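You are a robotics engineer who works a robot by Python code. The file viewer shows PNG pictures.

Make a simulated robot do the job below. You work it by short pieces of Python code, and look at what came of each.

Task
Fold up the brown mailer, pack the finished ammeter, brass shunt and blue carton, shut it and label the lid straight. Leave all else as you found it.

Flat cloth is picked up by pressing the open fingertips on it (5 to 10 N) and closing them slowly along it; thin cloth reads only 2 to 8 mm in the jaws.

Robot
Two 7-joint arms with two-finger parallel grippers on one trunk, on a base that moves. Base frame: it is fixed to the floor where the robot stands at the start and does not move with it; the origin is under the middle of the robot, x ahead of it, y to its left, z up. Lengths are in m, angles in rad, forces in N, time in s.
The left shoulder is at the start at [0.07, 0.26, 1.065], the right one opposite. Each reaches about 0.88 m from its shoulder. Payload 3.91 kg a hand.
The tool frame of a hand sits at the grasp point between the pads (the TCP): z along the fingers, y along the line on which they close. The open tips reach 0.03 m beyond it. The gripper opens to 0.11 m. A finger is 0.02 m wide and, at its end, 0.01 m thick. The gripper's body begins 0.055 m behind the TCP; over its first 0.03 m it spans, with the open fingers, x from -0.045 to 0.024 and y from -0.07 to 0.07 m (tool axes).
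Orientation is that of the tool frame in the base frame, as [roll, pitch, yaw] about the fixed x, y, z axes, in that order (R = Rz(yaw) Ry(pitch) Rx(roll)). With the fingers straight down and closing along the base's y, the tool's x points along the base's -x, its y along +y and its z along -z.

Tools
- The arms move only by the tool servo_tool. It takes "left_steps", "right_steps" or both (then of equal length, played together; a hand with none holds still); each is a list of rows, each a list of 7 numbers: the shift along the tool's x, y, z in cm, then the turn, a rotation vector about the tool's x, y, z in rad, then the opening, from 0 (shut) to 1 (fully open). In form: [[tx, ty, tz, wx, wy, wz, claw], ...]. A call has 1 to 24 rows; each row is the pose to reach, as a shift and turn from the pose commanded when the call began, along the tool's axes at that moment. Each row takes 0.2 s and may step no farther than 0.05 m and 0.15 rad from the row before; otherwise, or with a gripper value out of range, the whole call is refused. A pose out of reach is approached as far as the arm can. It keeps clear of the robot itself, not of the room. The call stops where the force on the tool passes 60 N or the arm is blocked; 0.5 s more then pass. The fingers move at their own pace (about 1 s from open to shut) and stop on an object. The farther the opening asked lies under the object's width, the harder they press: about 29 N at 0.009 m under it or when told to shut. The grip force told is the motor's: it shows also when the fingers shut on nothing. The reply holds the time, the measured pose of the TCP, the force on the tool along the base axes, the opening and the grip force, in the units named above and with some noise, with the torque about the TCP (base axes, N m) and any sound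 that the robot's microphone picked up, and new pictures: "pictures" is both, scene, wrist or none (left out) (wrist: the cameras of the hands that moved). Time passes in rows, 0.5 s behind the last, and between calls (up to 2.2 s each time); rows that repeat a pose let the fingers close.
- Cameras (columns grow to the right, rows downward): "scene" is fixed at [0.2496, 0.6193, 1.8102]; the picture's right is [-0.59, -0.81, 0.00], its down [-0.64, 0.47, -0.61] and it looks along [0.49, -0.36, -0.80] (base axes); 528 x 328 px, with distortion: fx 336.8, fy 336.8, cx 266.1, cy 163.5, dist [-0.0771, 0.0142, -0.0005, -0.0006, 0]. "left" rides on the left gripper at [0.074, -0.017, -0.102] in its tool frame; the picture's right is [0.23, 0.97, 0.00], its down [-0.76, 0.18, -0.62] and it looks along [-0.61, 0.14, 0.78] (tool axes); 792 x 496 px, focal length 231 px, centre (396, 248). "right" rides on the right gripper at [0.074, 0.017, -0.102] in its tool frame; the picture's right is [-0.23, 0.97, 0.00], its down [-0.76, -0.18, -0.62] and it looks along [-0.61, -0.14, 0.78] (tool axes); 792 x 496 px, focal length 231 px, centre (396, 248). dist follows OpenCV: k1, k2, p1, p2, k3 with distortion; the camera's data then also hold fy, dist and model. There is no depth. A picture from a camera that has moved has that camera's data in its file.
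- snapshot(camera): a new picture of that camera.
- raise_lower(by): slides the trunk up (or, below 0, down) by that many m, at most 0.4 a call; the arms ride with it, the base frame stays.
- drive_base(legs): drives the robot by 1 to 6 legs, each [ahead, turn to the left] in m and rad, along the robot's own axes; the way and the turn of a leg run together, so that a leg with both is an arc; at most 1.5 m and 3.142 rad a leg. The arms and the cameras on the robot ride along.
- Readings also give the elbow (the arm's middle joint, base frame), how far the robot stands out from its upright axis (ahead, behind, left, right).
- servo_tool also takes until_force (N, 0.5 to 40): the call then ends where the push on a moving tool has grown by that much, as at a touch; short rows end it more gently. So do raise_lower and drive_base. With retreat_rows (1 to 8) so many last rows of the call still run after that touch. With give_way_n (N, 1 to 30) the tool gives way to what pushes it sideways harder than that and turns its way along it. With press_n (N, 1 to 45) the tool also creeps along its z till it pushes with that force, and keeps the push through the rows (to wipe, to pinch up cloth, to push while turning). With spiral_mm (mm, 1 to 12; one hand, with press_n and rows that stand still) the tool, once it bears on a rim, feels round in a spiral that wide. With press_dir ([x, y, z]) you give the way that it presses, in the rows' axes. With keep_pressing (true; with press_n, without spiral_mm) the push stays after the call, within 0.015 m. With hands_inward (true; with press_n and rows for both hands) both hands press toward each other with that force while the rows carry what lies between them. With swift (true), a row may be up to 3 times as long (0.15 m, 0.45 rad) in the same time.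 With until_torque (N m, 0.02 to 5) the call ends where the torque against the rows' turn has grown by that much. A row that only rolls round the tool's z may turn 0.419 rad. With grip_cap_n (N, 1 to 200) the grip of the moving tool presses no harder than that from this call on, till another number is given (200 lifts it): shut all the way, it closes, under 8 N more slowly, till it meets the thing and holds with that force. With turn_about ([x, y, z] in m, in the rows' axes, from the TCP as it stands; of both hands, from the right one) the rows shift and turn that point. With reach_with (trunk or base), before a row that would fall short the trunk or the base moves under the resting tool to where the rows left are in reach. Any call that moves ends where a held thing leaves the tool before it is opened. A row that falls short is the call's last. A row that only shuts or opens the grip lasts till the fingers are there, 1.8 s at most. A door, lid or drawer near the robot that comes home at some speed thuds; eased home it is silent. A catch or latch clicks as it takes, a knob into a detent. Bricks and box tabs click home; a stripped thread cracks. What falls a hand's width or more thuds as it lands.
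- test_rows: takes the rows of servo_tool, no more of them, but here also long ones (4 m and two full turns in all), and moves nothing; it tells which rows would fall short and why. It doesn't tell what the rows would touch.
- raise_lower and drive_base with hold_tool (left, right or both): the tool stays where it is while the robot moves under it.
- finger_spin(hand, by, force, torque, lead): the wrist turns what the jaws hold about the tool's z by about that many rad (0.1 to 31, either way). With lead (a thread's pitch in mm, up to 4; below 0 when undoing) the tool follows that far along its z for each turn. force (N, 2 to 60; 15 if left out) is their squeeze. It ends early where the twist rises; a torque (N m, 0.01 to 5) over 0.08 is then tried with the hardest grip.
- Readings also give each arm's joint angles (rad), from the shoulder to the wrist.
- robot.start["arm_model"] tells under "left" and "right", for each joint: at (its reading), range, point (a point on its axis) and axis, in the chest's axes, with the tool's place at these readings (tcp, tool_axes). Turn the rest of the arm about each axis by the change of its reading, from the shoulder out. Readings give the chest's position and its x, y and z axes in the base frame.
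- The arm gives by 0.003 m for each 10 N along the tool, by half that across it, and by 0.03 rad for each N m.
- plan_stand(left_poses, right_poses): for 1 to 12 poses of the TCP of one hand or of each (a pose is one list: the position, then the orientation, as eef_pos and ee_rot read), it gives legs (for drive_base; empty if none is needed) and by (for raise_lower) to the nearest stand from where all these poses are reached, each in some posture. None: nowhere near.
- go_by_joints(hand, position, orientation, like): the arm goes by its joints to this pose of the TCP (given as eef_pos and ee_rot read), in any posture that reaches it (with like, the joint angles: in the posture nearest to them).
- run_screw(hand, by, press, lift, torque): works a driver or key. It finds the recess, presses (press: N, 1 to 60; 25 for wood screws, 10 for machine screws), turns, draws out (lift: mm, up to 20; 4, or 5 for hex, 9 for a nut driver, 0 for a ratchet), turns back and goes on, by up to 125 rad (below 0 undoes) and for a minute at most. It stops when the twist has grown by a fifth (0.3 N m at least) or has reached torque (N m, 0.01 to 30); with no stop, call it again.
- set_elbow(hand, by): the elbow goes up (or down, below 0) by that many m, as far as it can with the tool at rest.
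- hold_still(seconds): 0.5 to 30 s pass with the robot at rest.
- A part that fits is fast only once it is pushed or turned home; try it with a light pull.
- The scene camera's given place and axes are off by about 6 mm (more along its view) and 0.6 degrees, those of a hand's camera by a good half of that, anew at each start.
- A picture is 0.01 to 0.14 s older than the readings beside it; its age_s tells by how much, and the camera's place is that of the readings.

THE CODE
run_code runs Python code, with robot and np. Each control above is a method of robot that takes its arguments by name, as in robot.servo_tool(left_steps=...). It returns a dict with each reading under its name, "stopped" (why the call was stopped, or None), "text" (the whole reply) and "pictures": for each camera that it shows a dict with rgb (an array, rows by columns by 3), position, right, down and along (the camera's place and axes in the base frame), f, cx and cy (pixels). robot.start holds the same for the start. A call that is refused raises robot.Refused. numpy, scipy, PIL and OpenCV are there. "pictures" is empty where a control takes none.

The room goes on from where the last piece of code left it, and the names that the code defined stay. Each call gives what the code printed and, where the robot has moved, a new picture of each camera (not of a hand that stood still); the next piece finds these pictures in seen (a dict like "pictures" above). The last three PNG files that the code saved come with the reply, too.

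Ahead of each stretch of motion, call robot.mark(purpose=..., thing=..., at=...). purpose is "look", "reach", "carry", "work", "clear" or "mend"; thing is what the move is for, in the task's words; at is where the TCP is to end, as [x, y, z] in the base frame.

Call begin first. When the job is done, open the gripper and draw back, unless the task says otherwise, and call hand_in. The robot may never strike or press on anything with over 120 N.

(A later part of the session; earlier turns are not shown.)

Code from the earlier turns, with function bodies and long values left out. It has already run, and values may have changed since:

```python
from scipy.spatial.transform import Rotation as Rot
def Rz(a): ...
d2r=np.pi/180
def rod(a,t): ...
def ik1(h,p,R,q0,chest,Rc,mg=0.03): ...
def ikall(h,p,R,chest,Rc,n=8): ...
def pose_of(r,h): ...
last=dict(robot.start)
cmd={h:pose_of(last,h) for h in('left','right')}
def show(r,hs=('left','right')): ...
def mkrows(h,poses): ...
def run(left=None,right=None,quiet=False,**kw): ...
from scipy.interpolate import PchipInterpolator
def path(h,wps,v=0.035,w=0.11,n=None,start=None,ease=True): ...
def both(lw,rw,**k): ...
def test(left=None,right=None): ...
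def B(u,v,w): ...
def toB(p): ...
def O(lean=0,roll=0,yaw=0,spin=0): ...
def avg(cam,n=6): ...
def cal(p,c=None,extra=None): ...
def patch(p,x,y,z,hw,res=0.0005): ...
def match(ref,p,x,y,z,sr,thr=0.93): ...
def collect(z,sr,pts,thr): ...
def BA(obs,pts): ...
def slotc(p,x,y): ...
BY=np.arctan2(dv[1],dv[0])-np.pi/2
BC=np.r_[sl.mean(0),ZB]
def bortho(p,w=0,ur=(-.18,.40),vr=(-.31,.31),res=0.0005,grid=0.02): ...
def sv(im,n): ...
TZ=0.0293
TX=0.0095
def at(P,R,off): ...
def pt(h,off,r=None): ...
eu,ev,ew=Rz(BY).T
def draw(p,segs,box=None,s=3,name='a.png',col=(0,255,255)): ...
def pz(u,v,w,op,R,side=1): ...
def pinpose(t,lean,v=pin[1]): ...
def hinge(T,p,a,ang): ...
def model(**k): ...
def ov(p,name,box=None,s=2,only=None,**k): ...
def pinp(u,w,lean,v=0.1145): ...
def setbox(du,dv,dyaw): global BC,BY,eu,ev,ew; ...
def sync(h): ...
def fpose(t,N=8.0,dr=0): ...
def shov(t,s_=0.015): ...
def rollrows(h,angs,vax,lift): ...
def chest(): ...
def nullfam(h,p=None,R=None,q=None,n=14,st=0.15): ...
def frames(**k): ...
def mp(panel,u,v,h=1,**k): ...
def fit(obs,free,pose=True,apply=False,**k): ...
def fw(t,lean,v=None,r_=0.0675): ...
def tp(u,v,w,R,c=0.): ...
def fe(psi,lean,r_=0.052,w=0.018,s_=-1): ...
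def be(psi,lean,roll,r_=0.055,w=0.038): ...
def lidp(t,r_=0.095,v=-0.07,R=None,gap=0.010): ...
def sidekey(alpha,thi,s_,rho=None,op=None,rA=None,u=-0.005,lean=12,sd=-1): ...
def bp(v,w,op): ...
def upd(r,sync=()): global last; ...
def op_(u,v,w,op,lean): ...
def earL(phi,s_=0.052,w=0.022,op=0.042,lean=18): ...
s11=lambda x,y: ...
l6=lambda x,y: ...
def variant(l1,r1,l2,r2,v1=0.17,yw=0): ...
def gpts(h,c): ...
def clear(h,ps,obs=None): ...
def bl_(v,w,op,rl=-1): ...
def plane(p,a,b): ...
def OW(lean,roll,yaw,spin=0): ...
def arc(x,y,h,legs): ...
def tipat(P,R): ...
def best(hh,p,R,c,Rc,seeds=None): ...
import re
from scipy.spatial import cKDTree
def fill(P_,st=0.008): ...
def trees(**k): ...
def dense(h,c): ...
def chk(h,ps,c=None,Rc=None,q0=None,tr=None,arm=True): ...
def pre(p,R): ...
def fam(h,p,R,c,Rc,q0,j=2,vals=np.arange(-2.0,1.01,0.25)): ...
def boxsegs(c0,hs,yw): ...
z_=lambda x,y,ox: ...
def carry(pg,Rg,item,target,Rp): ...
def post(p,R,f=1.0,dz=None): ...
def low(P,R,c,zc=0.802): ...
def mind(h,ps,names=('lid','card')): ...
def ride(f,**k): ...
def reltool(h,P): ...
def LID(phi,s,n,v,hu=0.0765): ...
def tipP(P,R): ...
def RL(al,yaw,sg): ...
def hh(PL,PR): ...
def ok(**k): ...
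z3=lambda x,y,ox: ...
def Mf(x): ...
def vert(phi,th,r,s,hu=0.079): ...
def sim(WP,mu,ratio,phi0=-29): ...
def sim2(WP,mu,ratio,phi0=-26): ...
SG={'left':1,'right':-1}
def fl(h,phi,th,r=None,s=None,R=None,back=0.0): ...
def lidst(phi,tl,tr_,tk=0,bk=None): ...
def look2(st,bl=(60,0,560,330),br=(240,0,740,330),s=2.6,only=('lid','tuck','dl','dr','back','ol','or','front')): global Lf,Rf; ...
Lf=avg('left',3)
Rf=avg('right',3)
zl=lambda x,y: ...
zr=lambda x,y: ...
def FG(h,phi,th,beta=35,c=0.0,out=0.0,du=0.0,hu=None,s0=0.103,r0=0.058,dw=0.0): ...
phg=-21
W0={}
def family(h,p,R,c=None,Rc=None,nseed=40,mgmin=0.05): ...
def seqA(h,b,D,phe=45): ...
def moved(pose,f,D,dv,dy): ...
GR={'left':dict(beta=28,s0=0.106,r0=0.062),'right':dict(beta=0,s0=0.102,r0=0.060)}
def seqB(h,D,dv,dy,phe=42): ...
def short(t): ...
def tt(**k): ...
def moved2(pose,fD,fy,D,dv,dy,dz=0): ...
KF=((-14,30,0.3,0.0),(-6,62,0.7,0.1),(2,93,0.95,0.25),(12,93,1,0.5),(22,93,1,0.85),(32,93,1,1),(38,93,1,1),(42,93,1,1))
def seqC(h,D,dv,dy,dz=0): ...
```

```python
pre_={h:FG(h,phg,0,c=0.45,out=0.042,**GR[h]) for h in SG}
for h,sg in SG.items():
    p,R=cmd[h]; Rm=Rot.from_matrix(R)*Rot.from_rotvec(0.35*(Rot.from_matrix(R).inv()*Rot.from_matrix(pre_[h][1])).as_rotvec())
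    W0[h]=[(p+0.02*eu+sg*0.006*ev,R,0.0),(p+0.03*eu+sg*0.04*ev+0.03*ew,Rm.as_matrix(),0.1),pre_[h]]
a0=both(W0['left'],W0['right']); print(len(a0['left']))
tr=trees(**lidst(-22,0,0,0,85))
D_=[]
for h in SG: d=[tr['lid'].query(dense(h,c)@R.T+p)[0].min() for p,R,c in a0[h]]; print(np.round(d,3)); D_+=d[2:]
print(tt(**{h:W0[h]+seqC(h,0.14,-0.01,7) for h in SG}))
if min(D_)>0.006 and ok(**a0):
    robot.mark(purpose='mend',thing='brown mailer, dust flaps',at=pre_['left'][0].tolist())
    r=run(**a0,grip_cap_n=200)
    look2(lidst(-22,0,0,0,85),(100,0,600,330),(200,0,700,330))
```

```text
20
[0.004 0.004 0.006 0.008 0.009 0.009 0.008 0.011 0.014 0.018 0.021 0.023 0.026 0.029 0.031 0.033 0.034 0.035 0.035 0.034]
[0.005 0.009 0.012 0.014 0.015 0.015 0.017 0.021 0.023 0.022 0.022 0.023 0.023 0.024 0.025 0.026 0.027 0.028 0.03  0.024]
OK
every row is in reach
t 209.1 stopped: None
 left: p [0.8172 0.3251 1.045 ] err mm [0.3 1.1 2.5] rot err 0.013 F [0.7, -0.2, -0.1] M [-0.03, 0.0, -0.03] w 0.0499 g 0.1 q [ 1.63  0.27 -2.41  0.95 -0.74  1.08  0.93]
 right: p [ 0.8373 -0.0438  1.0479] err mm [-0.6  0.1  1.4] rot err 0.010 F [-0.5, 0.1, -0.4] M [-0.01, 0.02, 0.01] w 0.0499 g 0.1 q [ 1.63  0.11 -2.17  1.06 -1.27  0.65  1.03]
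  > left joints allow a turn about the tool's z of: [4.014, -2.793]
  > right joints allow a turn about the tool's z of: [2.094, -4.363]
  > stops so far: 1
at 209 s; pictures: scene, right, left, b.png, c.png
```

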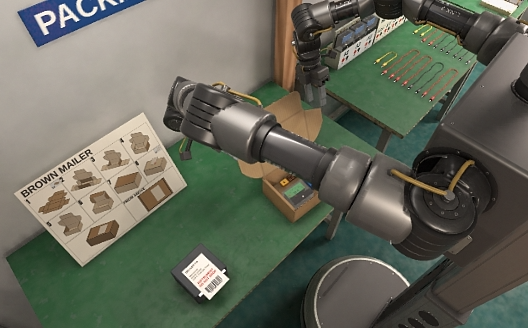

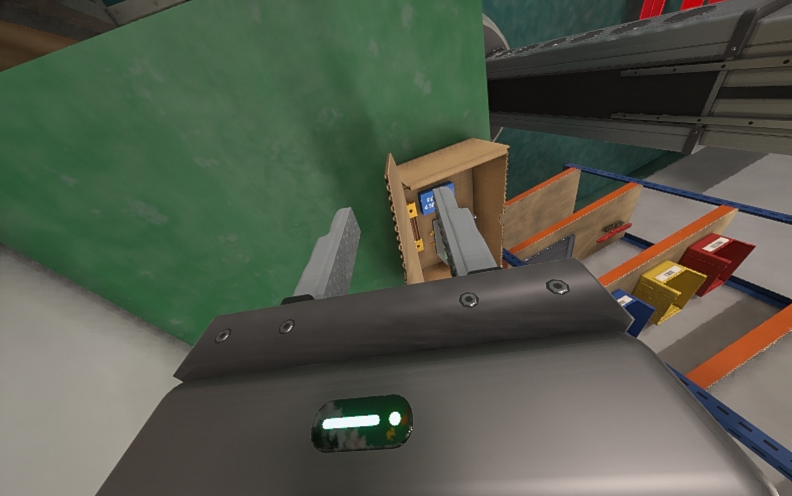

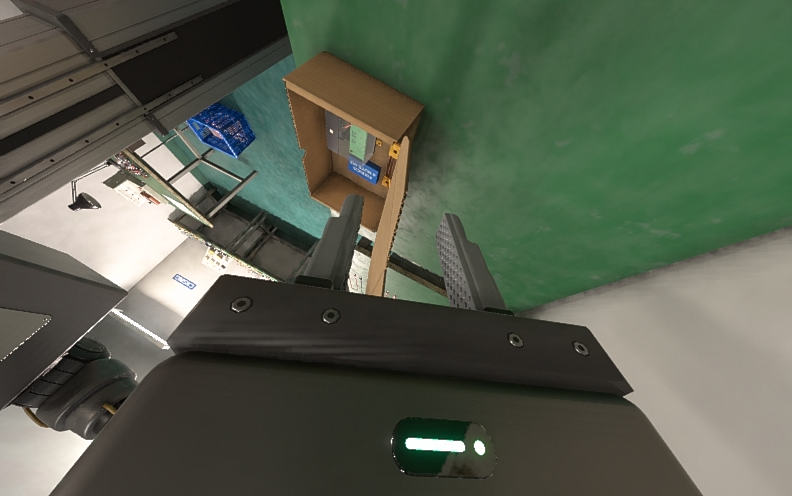

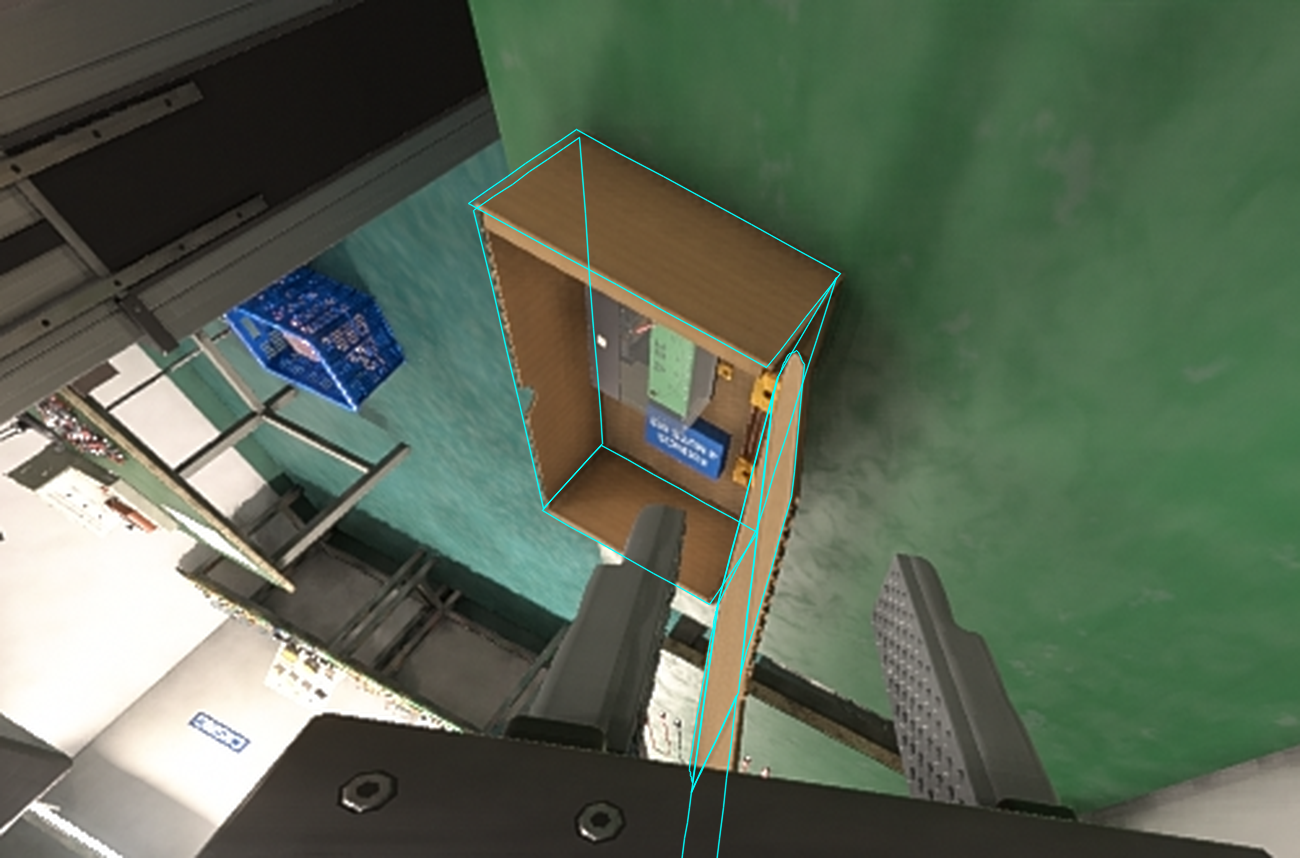

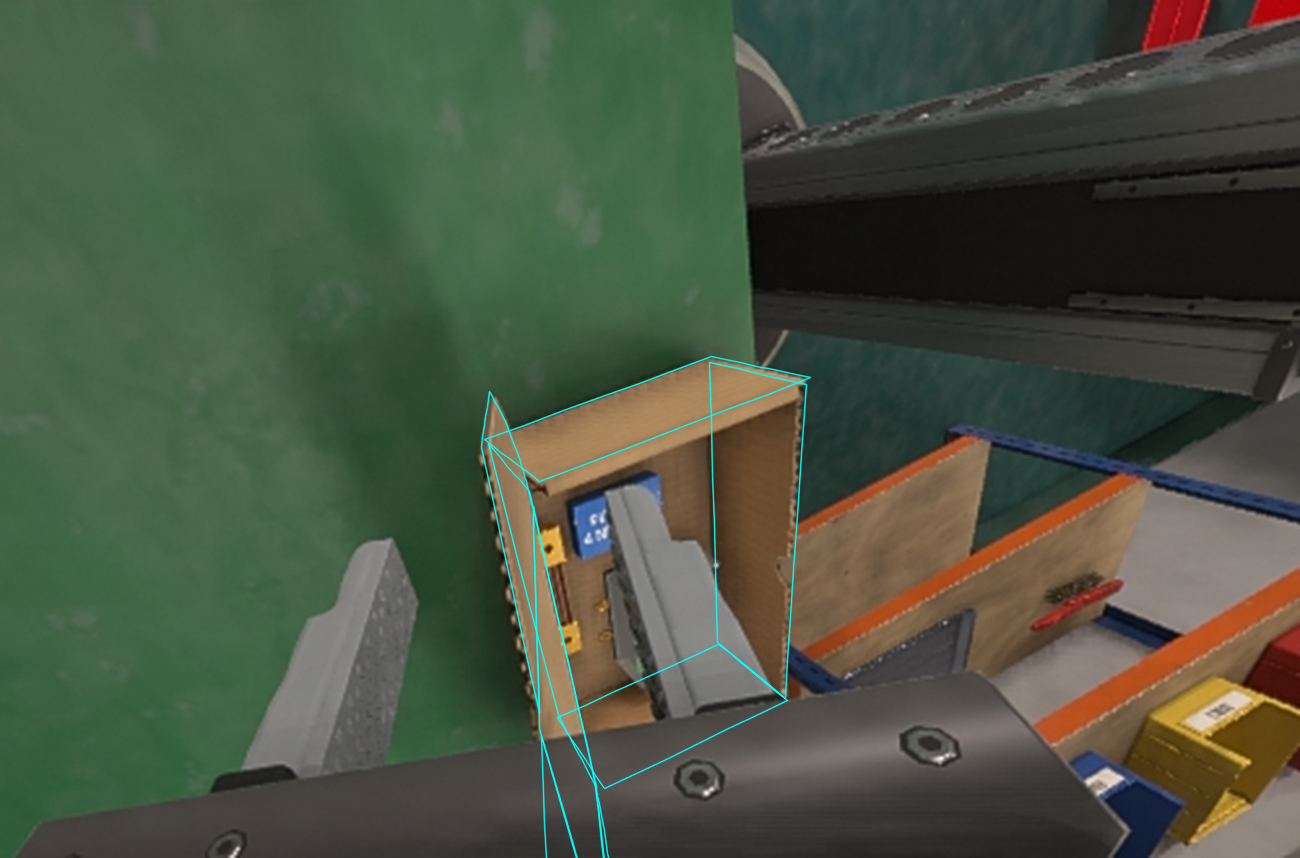

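```python
phg=-21.5
ERR={h:pose_of(last,h)[0]-cmd[h][0] for h in SG}
g={}
for h in SG:
    x=FG(h,phg,0,c=0.3,**GR[h]); x=(x[0]-ERR[h],x[1],x[2]); g[h]=x
a=both([g['left']],[g['right']],v=0.02)
for h in SG: a[h]=a[h]+[(g[h][0],g[h][1],0.0)]
robot.mark(purpose='reach',thing='brown mailer, dust flaps',at=g['left'][0].tolist())
r=run(**a)
look2(lidst(-21.5,0,0,0,85),(200,50,560,330),(240,50,600,330),3)
```

```text
t 210.8 stopped: None
 left: p [0.8055 0.3035 1.0056] err mm [0.1 0.9 0.7] rot err 0.005 F [1.2, 0.0, 0.3] M [0.04, -0.05, 0.04] w 0.0019 g 29.3 q [ 1.55  0.26 -2.36  0.96 -0.72  1.    0.94]
 right: p [ 0.8228 -0.0452  1.0074] err mm [-1.7 -0.5  1.9] rot err 0.005 F [0.1, -0.9, 0.2] M [0.0, -0.02, -0.07] w 0.0021 g 28.8 q [ 1.55  0.13 -2.15  1.08 -1.23  0.58  1.06]
  > left joints allow a turn about the tool's z of: [4.189, -2.793]
  > right joints allow a turn about the tool's z of: [2.094, -4.363]
  > stops so far: 1
at 211 s; pictures: scene, right, left, b.png, c.png
```

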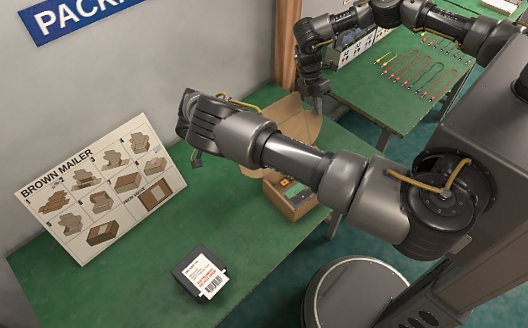

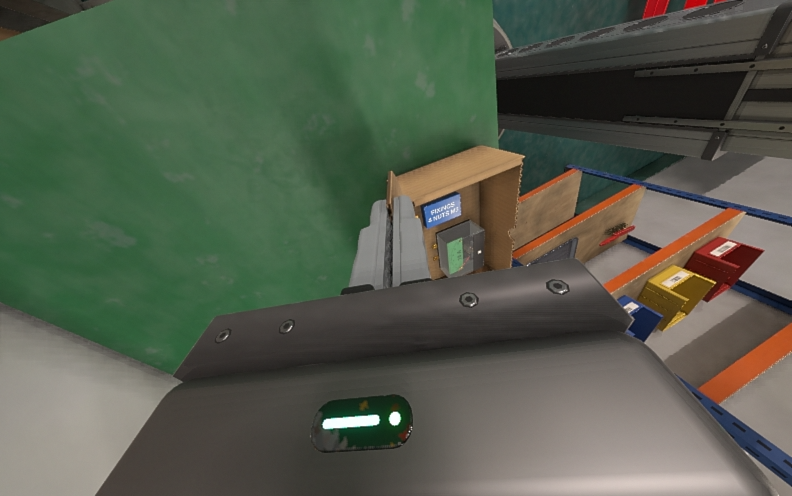

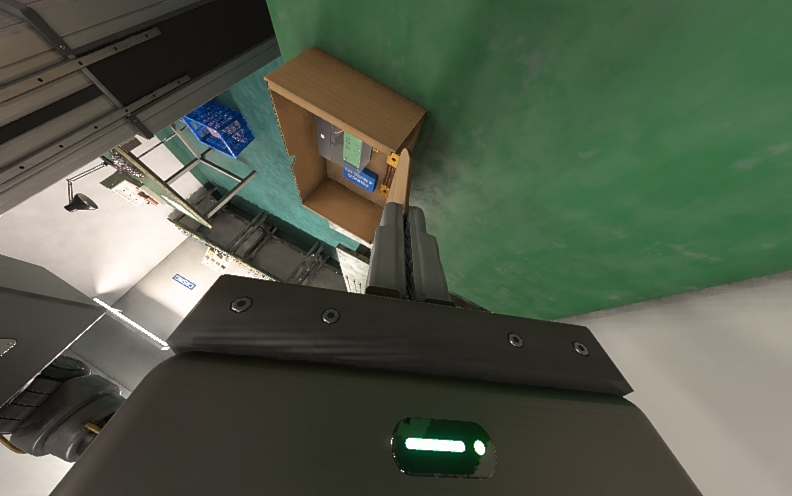

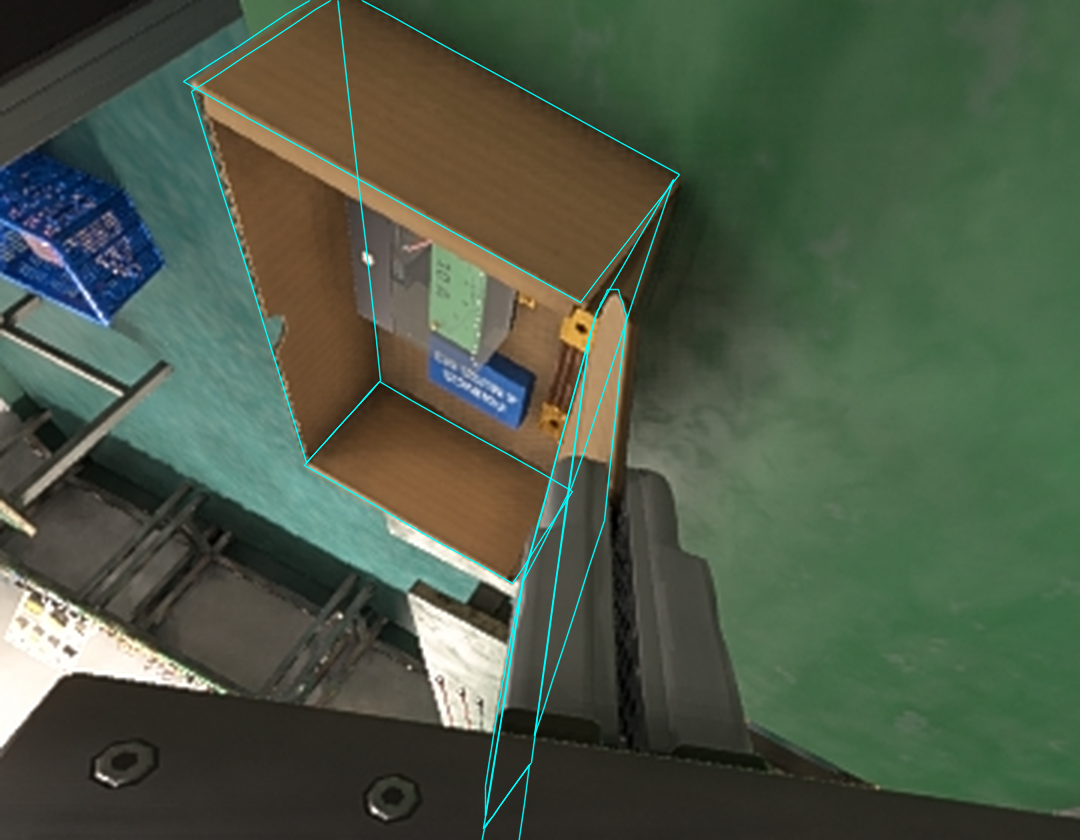

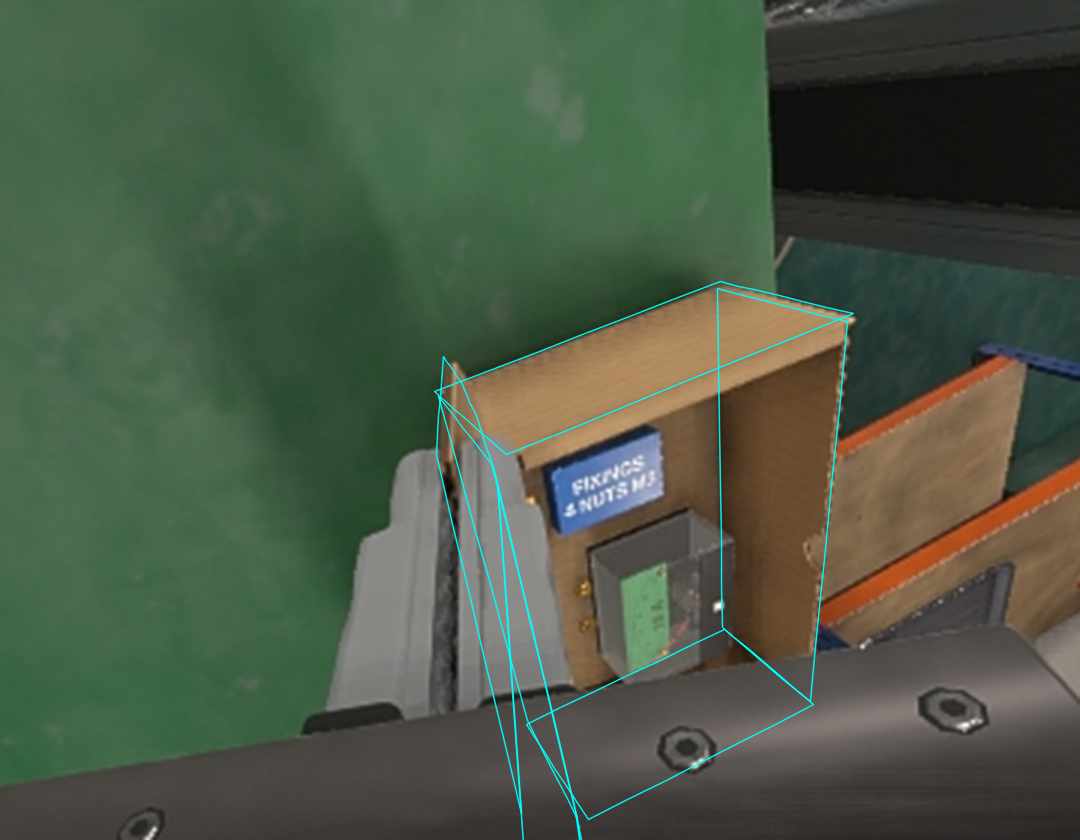

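```python
OFF={}
for h in SG:
    pm,Rm=pose_of(last,h); x=FG(h,phg,0,**GR[h]); o=x[1].T@(pm-x[0]); o[1]=0; OFF[h]=o; print(h,(o*1e3).round(1))
KK=np.array([(phg,0,0,0)]+list(KF),float); tk=np.array([0,5,10,15,17.5,20,22.5,24,25.])
ip=PchipInterpolator(tk,KK); DD=(0.14,-0.01,7)
def FP(h,t):
    ph,th,f,fy=ip(t); p,R,c=moved2(FG(h,ph,th,dw=0.001*min(t/3,1),hu=0.083,**GR[h]),f,fy,*DD); return (p+R@OFF[h],R,0.0)
def ease(t0,t1,n): u=np.arange(1,n+1)/n; return t0+(t1-t0)*(u-0.5*np.sin(2*np.pi*u)/(2*np.pi))
tA=ease(0,17,22); tB=ease(17,25,10)
a={h:[FP(h,t) for t in tA] for h in SG}
for h in SG:
    A_=[(cmd[h][0],cmd[h][1],0)]+a[h]; print(max(np.linalg.norm(y[0]-x[0]) for x,y in zip(A_,A_[1:])),max(Rot.from_matrix(y[1]@x[1].T).magnitude() for x,y in zip(A_,A_[1:])))
print(ip(17),tt(**{h:[FP(h,t) for t in np.linspace(1.5,25,24)] for h in SG}))
BCg,BYg=BC.copy(),BY
def withbox(t,f):
    global BC,BY,eu,ev,ew
    sv_=(BC.copy(),BY); ph,th,fd,fy=ip(t); setbox(fd*DD[0],fd*DD[1],fy*DD[2])
    try: f(ph,th)
    finally: BC,BY=sv_; eu,ev,ew=Rz(BY).T
if ok(**a):
    robot.mark(purpose='work',thing='brown mailer, dust flaps',at=a['left'][-1][0].tolist())
    r=run(**a)
    withbox(17,lambda ph,th:look2(lidst(ph,th,th,0,85),(100,0,600,330),(200,0,700,330)))
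```

```text
left [0.7 0.  1.6]
right [ 0.5  0.  -0.1]
0.011580514640186512 0.15575172517903044
0.00843333084109785 0.14983770486414208
[ 9.872  93.      0.997   0.4406] OK
every row is in reach
Traceback (most recent call last):
  File "code131", line 22, in <module>
    r=run(**a)
  File "code9", line 29, in run
    r=robot.servo_tool(**a,**kw)
Refused: row 14 steps farther than a row can; nothing moved
at 211 s; pictures: scene
```

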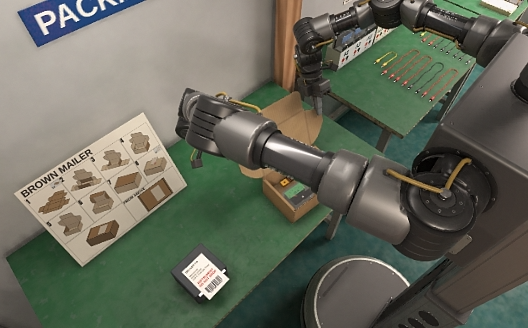

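```python
def ease(t0,t1,n,e=0.3): u=np.arange(1,n+1)/n; return t0+(t1-t0)*(u-e*np.sin(2*np.pi*u)/(2*np.pi))
tA=ease(0,17,24)
a={h:[FP(h,t) for t in tA] for h in SG}
if ok(**a):
    robot.mark(purpose='work',thing='brown mailer, dust flaps',at=a['left'][-1][0].tolist())
    r=run(**a)
    withbox(17,lambda ph,th:look2(lidst(ph,th,th,0,85),(100,0,600,330),(200,0,700,330)))
```

```text
every row is in reach
t 216.1 stopped: None
 left: p [0.7983 0.2154 1.0044] err mm [0.3 1.3 2.9] rot err 0.005 F [0.2, -1.5, 0.2] M [0.02, 0.16, -0.17] w 0.0019 g 28.8 q [ 1.36  0.27 -1.85  1.77 -1.17 -0.92  2.99]
 right: p [0.834  0.0085 1.0067] err mm [-0.7  0.6  1.4] rot err 0.012 F [-0.6, 1.7, -2.5] M [-0.1, 0.08, 0.23] w 0.0021 g 29.4 q [ 1.5   0.21 -1.89  1.49 -1.19 -0.21  2.96]
  > left joints allow a turn about the tool's z of: [6.283, -0.349]
  > right joints allow a turn about the tool's z of: [0.175, -6.283]
  > stops so far: 1
at 216 s; pictures: scene, right, left, b.png, c.png
```

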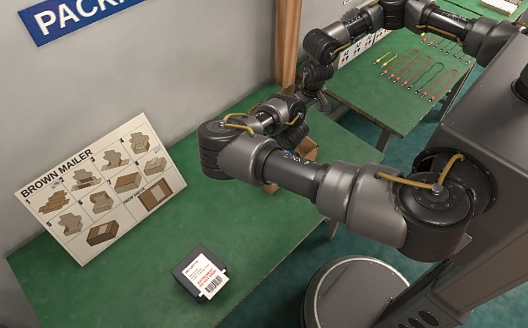

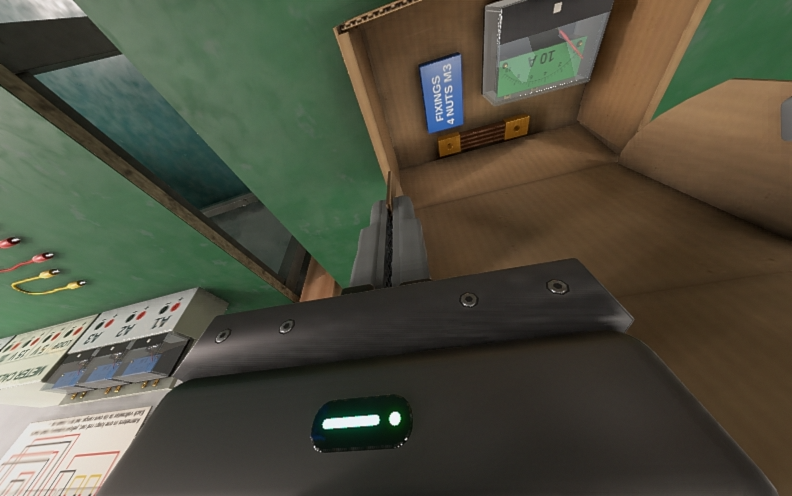

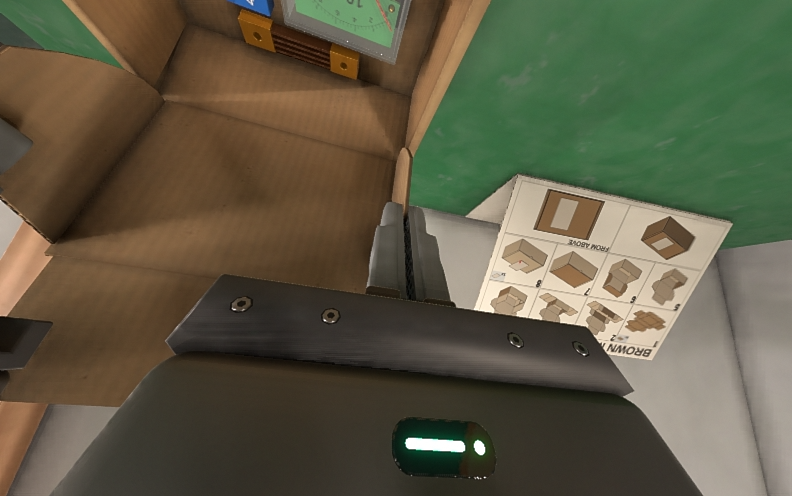

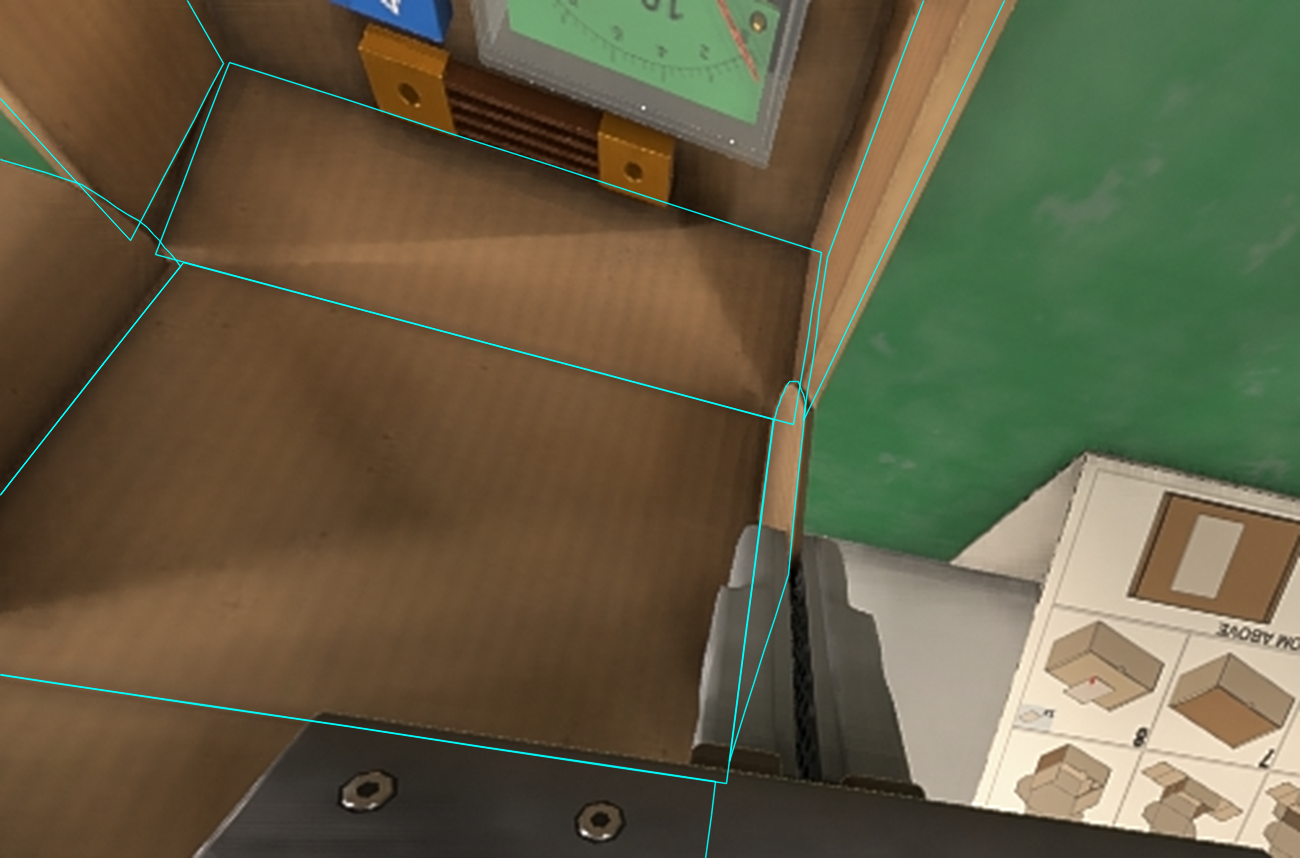

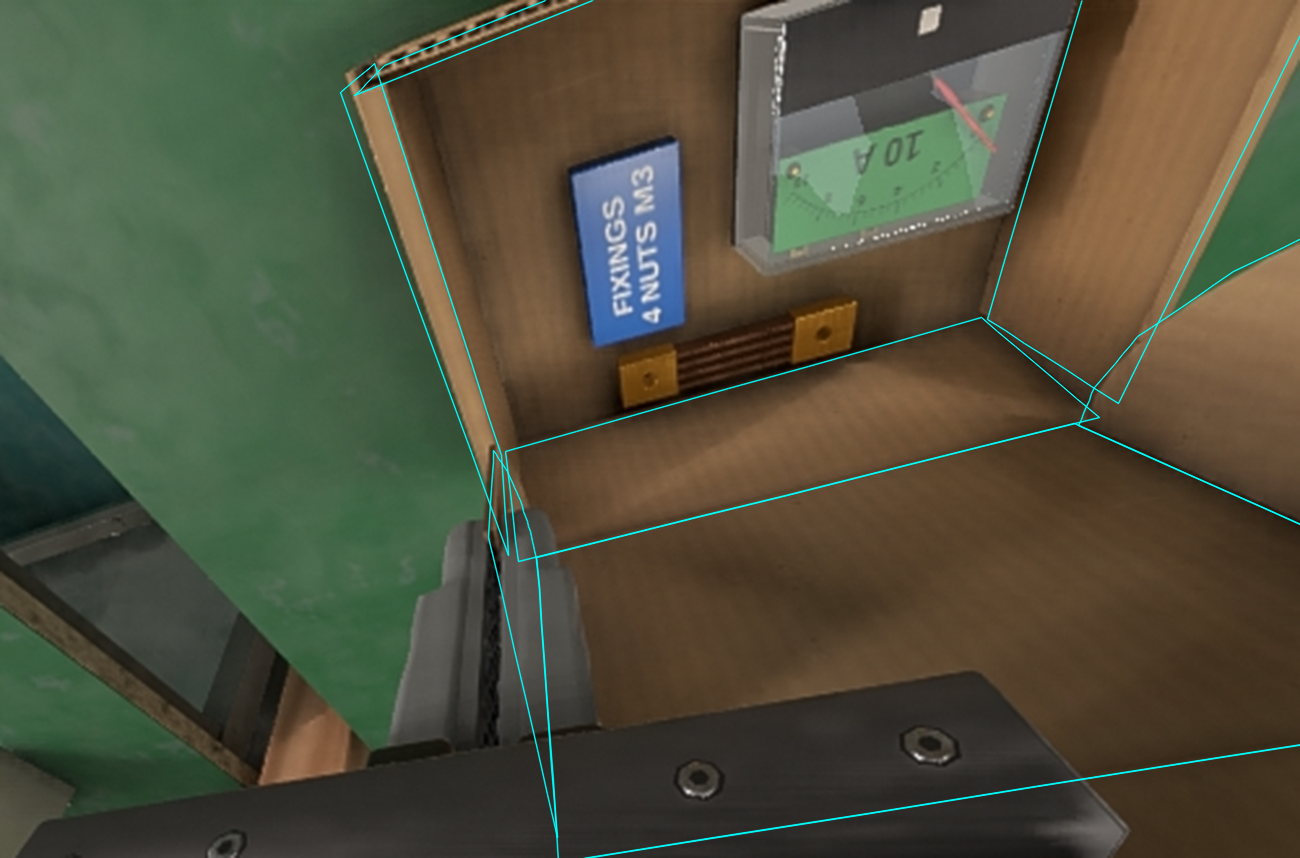

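```python
def FP2(h,t):
    p,R,c=FP(h,t); return (p+[0,0,-0.0028*min((t-17)/2,1)],R,c)
tB=ease(17,25,11)
a={h:[FP2(h,t) for t in tB] for h in SG}
if ok(**a):
    robot.mark(purpose='work',thing='brown mailer, lid',at=a['left'][-1][0].tolist())
    r=run(**a)
    withbox(25,lambda ph,th:look2(lidst(ph,th,th,0,87),(0,0,500,330),(292,0,792,330)))
```

```text
every row is in reach
t 218.7 stopped: None
 left: p [0.7443 0.2049 0.9323] err mm [-1.4  0.8  2.7] rot err 0.009 F [-0.4, -2.3, 1.9] M [0.04, 0.06, -0.23] w 0.0019 g 28.9 q [ 1.17  0.1  -2.34  1.69 -0.66 -1.71  3.04]
 right: p [0.7899 0.0005 0.9426] err mm [-2.3  0.3  2. ] rot err 0.016 F [0.7, 3.5, -1.6] M [-0.24, -0.2, 0.13] w 0.0021 g 29.4 q [ 1.14  0.32 -1.85  1.78 -0.99 -1.21  2.84]
  > left joints allow a turn about the tool's z of: [3.142, -0.349]
  > right joints allow a turn about the tool's z of: [3.316, -6.283]
  > stops so far: 1
at 219 s; pictures: scene, right, left, b.png, c.png
```

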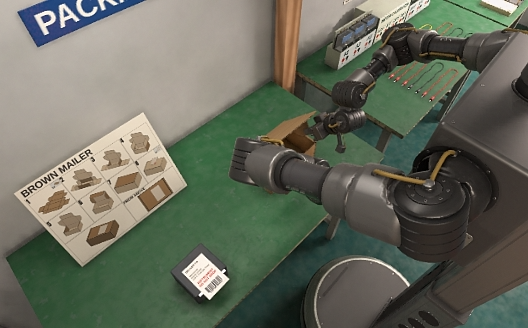

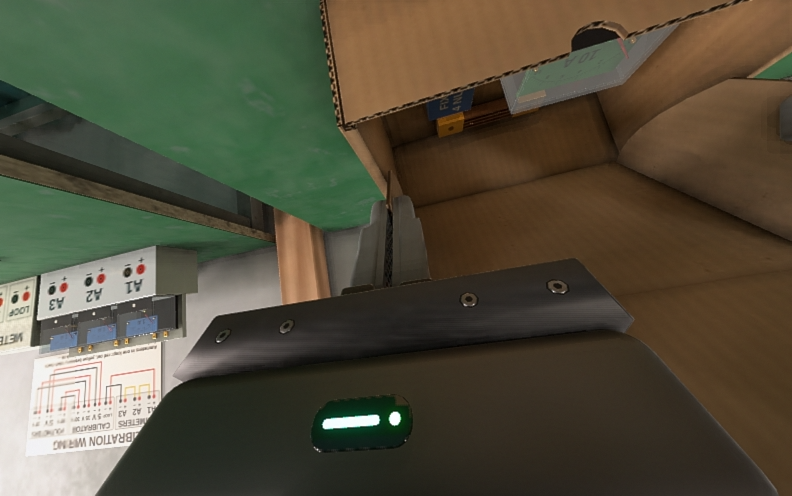

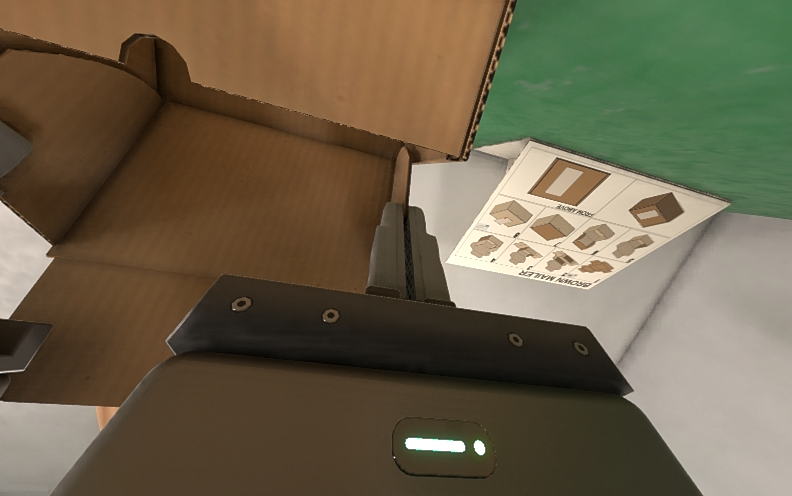

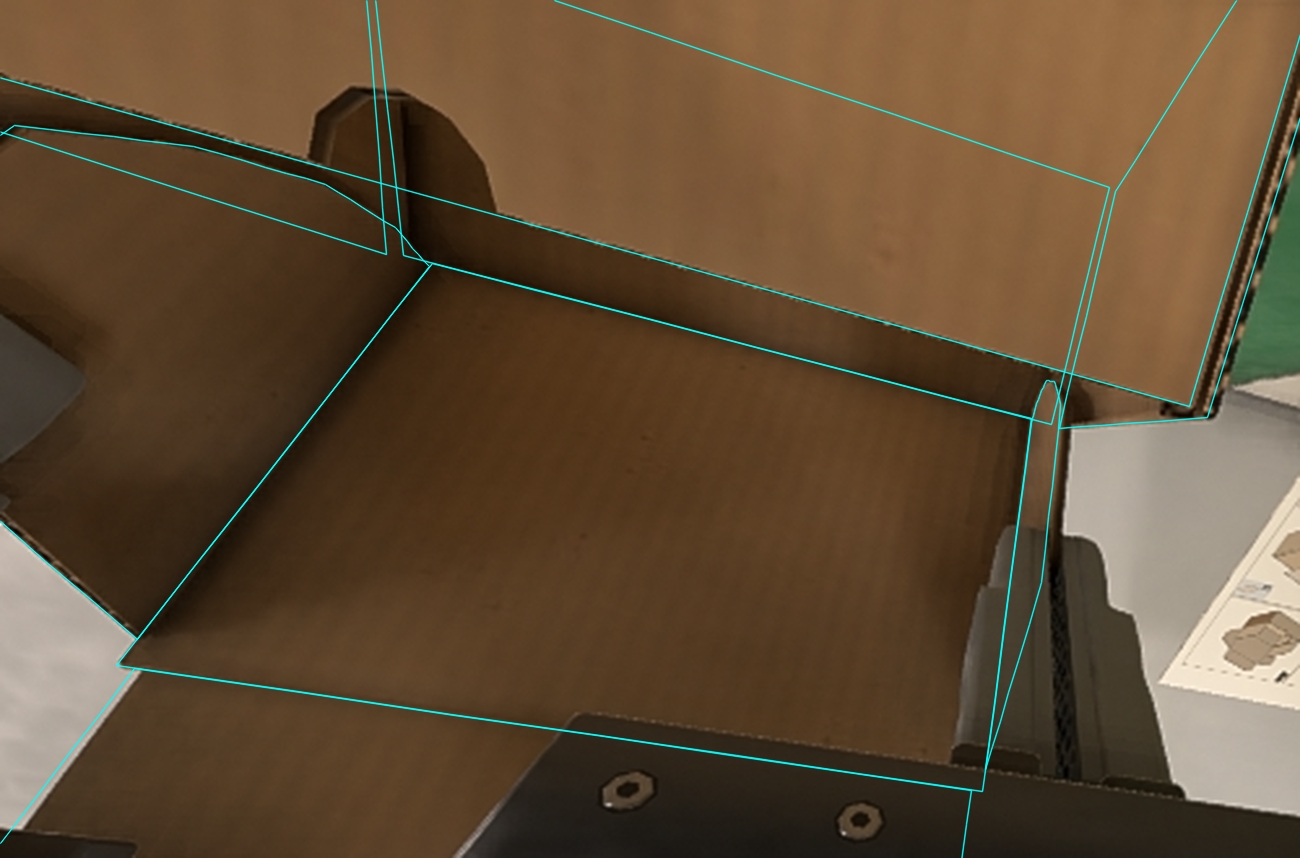

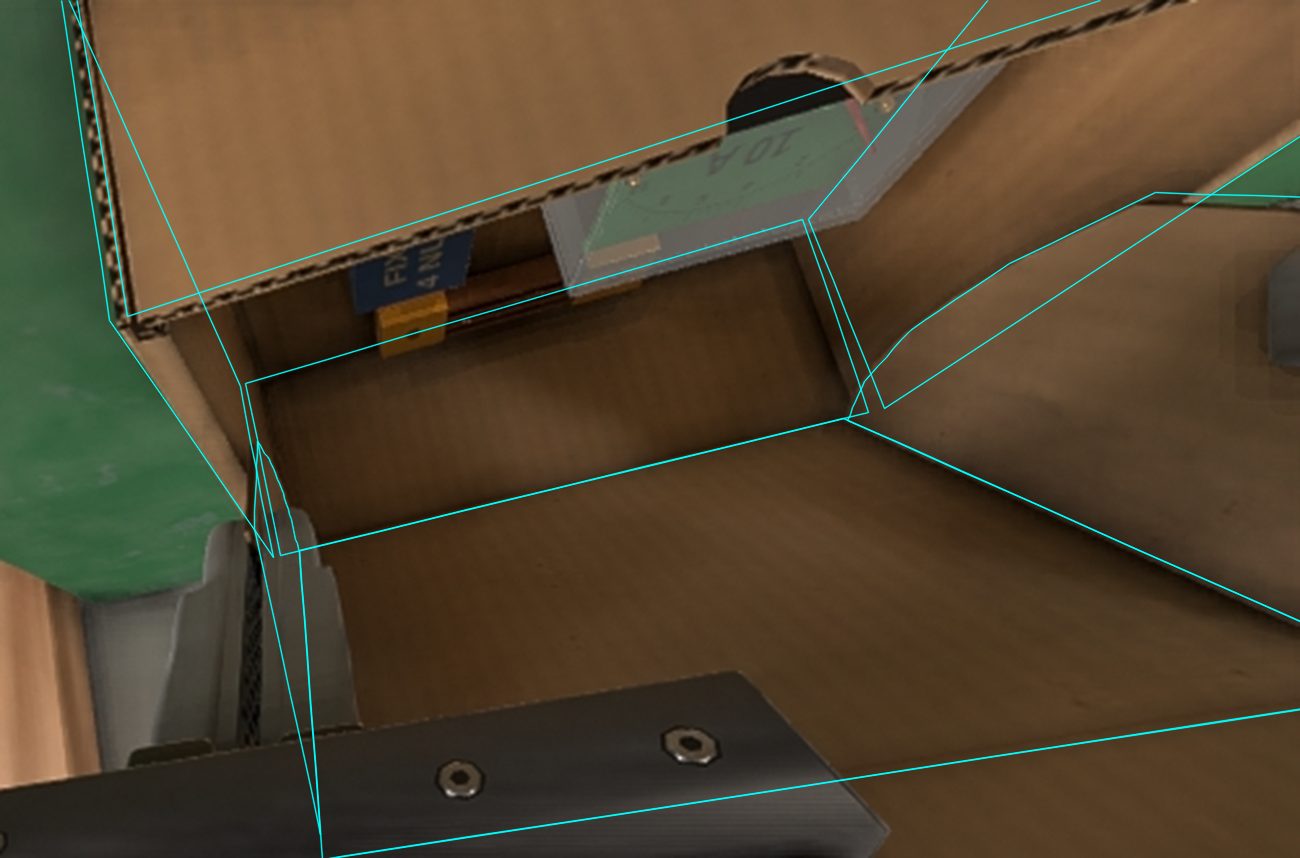

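```python
ph,th,fd,fy=ip(25); setbox(fd*DD[0],fd*DD[1],fy*DD[2]); ST=lidst(42,93,93,0,87)
zl=lambda x,y:(x/2.6,y/2.6); zr=lambda x,y:(292+x/2.6,y/2.6)
obs=[(Lf,'lid',309,-106.5,*zl(122,663)),(Lf,'lid',159,-106.5,*zl(428,266)),(Lf,'ol',-78,201.5,*zl(1211,413)),(Lf,'lid',309,106.5,*zl(982,790)),
(Rf,'or',-78,-201.5,*zr(122,328)),(Rf,'lid',159,106.5,*zr(848,420)),(Rf,'dl',226,181,*zr(1145,200)),(Rf,'base',76.5,110.5,*zr(792,232)),(Rf,'base',76.5,-110.5,*zr(268,385))]
o=fit(obs,['back','lid'],apply=True,**ST); ST.update(o); print(BC,BY/d2r,ST)
phi=ST['back']+ST['lid']-90; print('phi',phi)
F=frames(**ST); HU,HW=(F['lid']@[159,0,1,1])[[0,2]]/1e3; print(HU,HW)
VX=[np.array([x,y,TZ-0.001]) for x in(TX-0.001,-TX+0.001) for y in(0.009,-0.009)]
def onface(P,m,R):
    "pose whose fingertip support vertex along m lies at P"
    k=int(np.argmax([(R@v)@m for v in VX])); return at(P,R,VX[k]),k
def TK(phi,tau,v=-0.01,lean=15,roll=35,gap=0.0,hu=None):
    a=phi*d2r; b=(phi+tau)*d2r; R=O(lean,roll)
    C=np.array([(hu or HU)-0.15*np.sin(a),v,HW+0.15*np.cos(a)]); d=np.array([-np.sin(b),0,np.cos(b)]); m=np.array([-np.cos(b),0,-np.sin(b)])
    mw=Rz(BY)@m; k=int(np.argmax([(R@x)@mw for x in VX])); r=0.065 if VX[k][0]>0 else 0.065-0.0165
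    return (at(B(*(C+r*d-(0.003+gap)*m)),R,VX[k]),R,0.0)
p,R=cmd['right']; Sd=Rz(BY)@[-np.sin(phi*d2r),0,np.cos(phi*d2r)]; Nd=Rz(BY)@[-np.cos(phi*d2r),0,-np.sin(phi*d2r)]
r0=[(p,R,0.2)]
T0=TK(phi,0,gap=0.012,lean=12)
rw=[(p+0.03*Sd-0.002*ev,R,0.22),(p+0.055*Sd-0.04*ev-0.005*Nd,O(36,10),0.1),(p+0.085*Sd-0.06*ev-0.06*Nd,O(24,28),0.0),(T0[0]-0.06*ev-0.012*Nd,O(14,35),0),T0]
PR=r0+path('right',rw,start=r0[-1],v=0.03); tr=trees()
print(len(PR),np.round([tr['lid'].query(dense('right',c)@R_.T+p_)[0].min() for p_,R_,c in PR],3))
PT=[TK(phi,t,lean=12+t/24) for t in np.linspace(4,72,9)]
print(hh([(*cmd['left'],0)]*len(PR+PT),PR+PT)); ok(right=PR+PT)
Lb_=dense('left',0.02)@cmd['left'][1].T+cmd['left'][0]
print([round(cKDTree(fill(model(**{**ST,'tuck':t})['tuck'],0.003)).query(Lb_)[0].min(),3) for t in range(0,100,10)])
```

```text
du,dv,dyaw [ 2.77  0.77 -0.21] {'back': np.float64(88.0), 'lid': np.float64(44.4)} res [ 0.4  0.3  3.2 -0.6 -1.8  2.6  1.4 -0.5 -0.5 -0.4 -2.5  0.3  1.7 -1.4 -2.1 -1.2 -4.1 -0.7]
[0.8257 0.1133 0.8023] 9.8158096400875 {'back': np.float64(87.95486339083489), 'bl': 90, 'front': 90, 'fr': 90, 'fl': 90, 'lid': np.float64(44.367578337766396), 'br': 90, 'orr': 90, 'sr': 90, 'ir': 90, 'ol': 90, 'sl': 90, 'il': 90, 'dr': 93, 'dl': 93, 'tuck': 0}
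phi 42.32244172860129
0.07944416003797343 0.08344744945521841
15 [0.009 0.01  0.009 0.006 0.017 0.034 0.043 0.043 0.031 0.016 0.022 0.026 0.024 0.019 0.013]
[0.083 0.083 0.087 0.108 0.132 0.149 0.171 0.188 0.184 0.165 0.146 0.13  0.116 0.103 0.089 0.075 0.068 0.06  0.052 0.045 0.04  0.037 0.034 0.035]
every row is in reach
[np.float64(0.058), np.float64(0.049), np.float64(0.038), np.float64(0.026), np.float64(0.013), np.float64(0.001), np.float64(0.004), np.float64(0.012), np.float64(0.005), np.float64(0.001)]
at 219 s; pictures: scene
```

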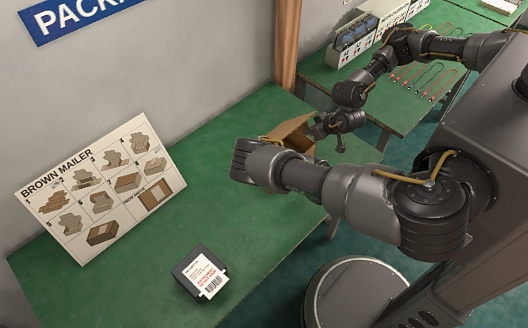

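```python
robot.mark(purpose='reach',thing='brown mailer, tuck flap',at=PR[-1][0].tolist())
r=run(right=PR); show(r,('left',))
look2(ST,(0,0,500,430),(150,0,700,330),2.4)
```

```text
t 222.9 stopped: None
 right: p [0.7751 0.0848 1.0861] err mm [-2.9 -0.5  2. ] rot err 0.007 F [-0.1, 0.0, 0.1] M [0.0, -0.03, 0.02] w 0.0 g 22.9 q [ 1.19  0.44 -1.31  1.84 -1.08 -0.35  2.79]
  > right joints allow a turn about the tool's z of: [0.175, -6.109]
  > stops so far: 1
t 222.9 stopped: None
 left: p [0.7445 0.2048 0.932 ] err mm [-1.2  0.7  2.4] rot err 0.009 F [-0.4, 1.1, 2.5] M [0.02, -0.08, -0.08] w 0.0019 g 28.8 q [ 1.17  0.1  -2.34  1.69 -0.64 -1.71  3.02]
  > right joints allow a turn about the tool's z of: [0.175, -6.109]
  > stops so far: 1
at 223 s; pictures: scene, right, b.png, c.png
```

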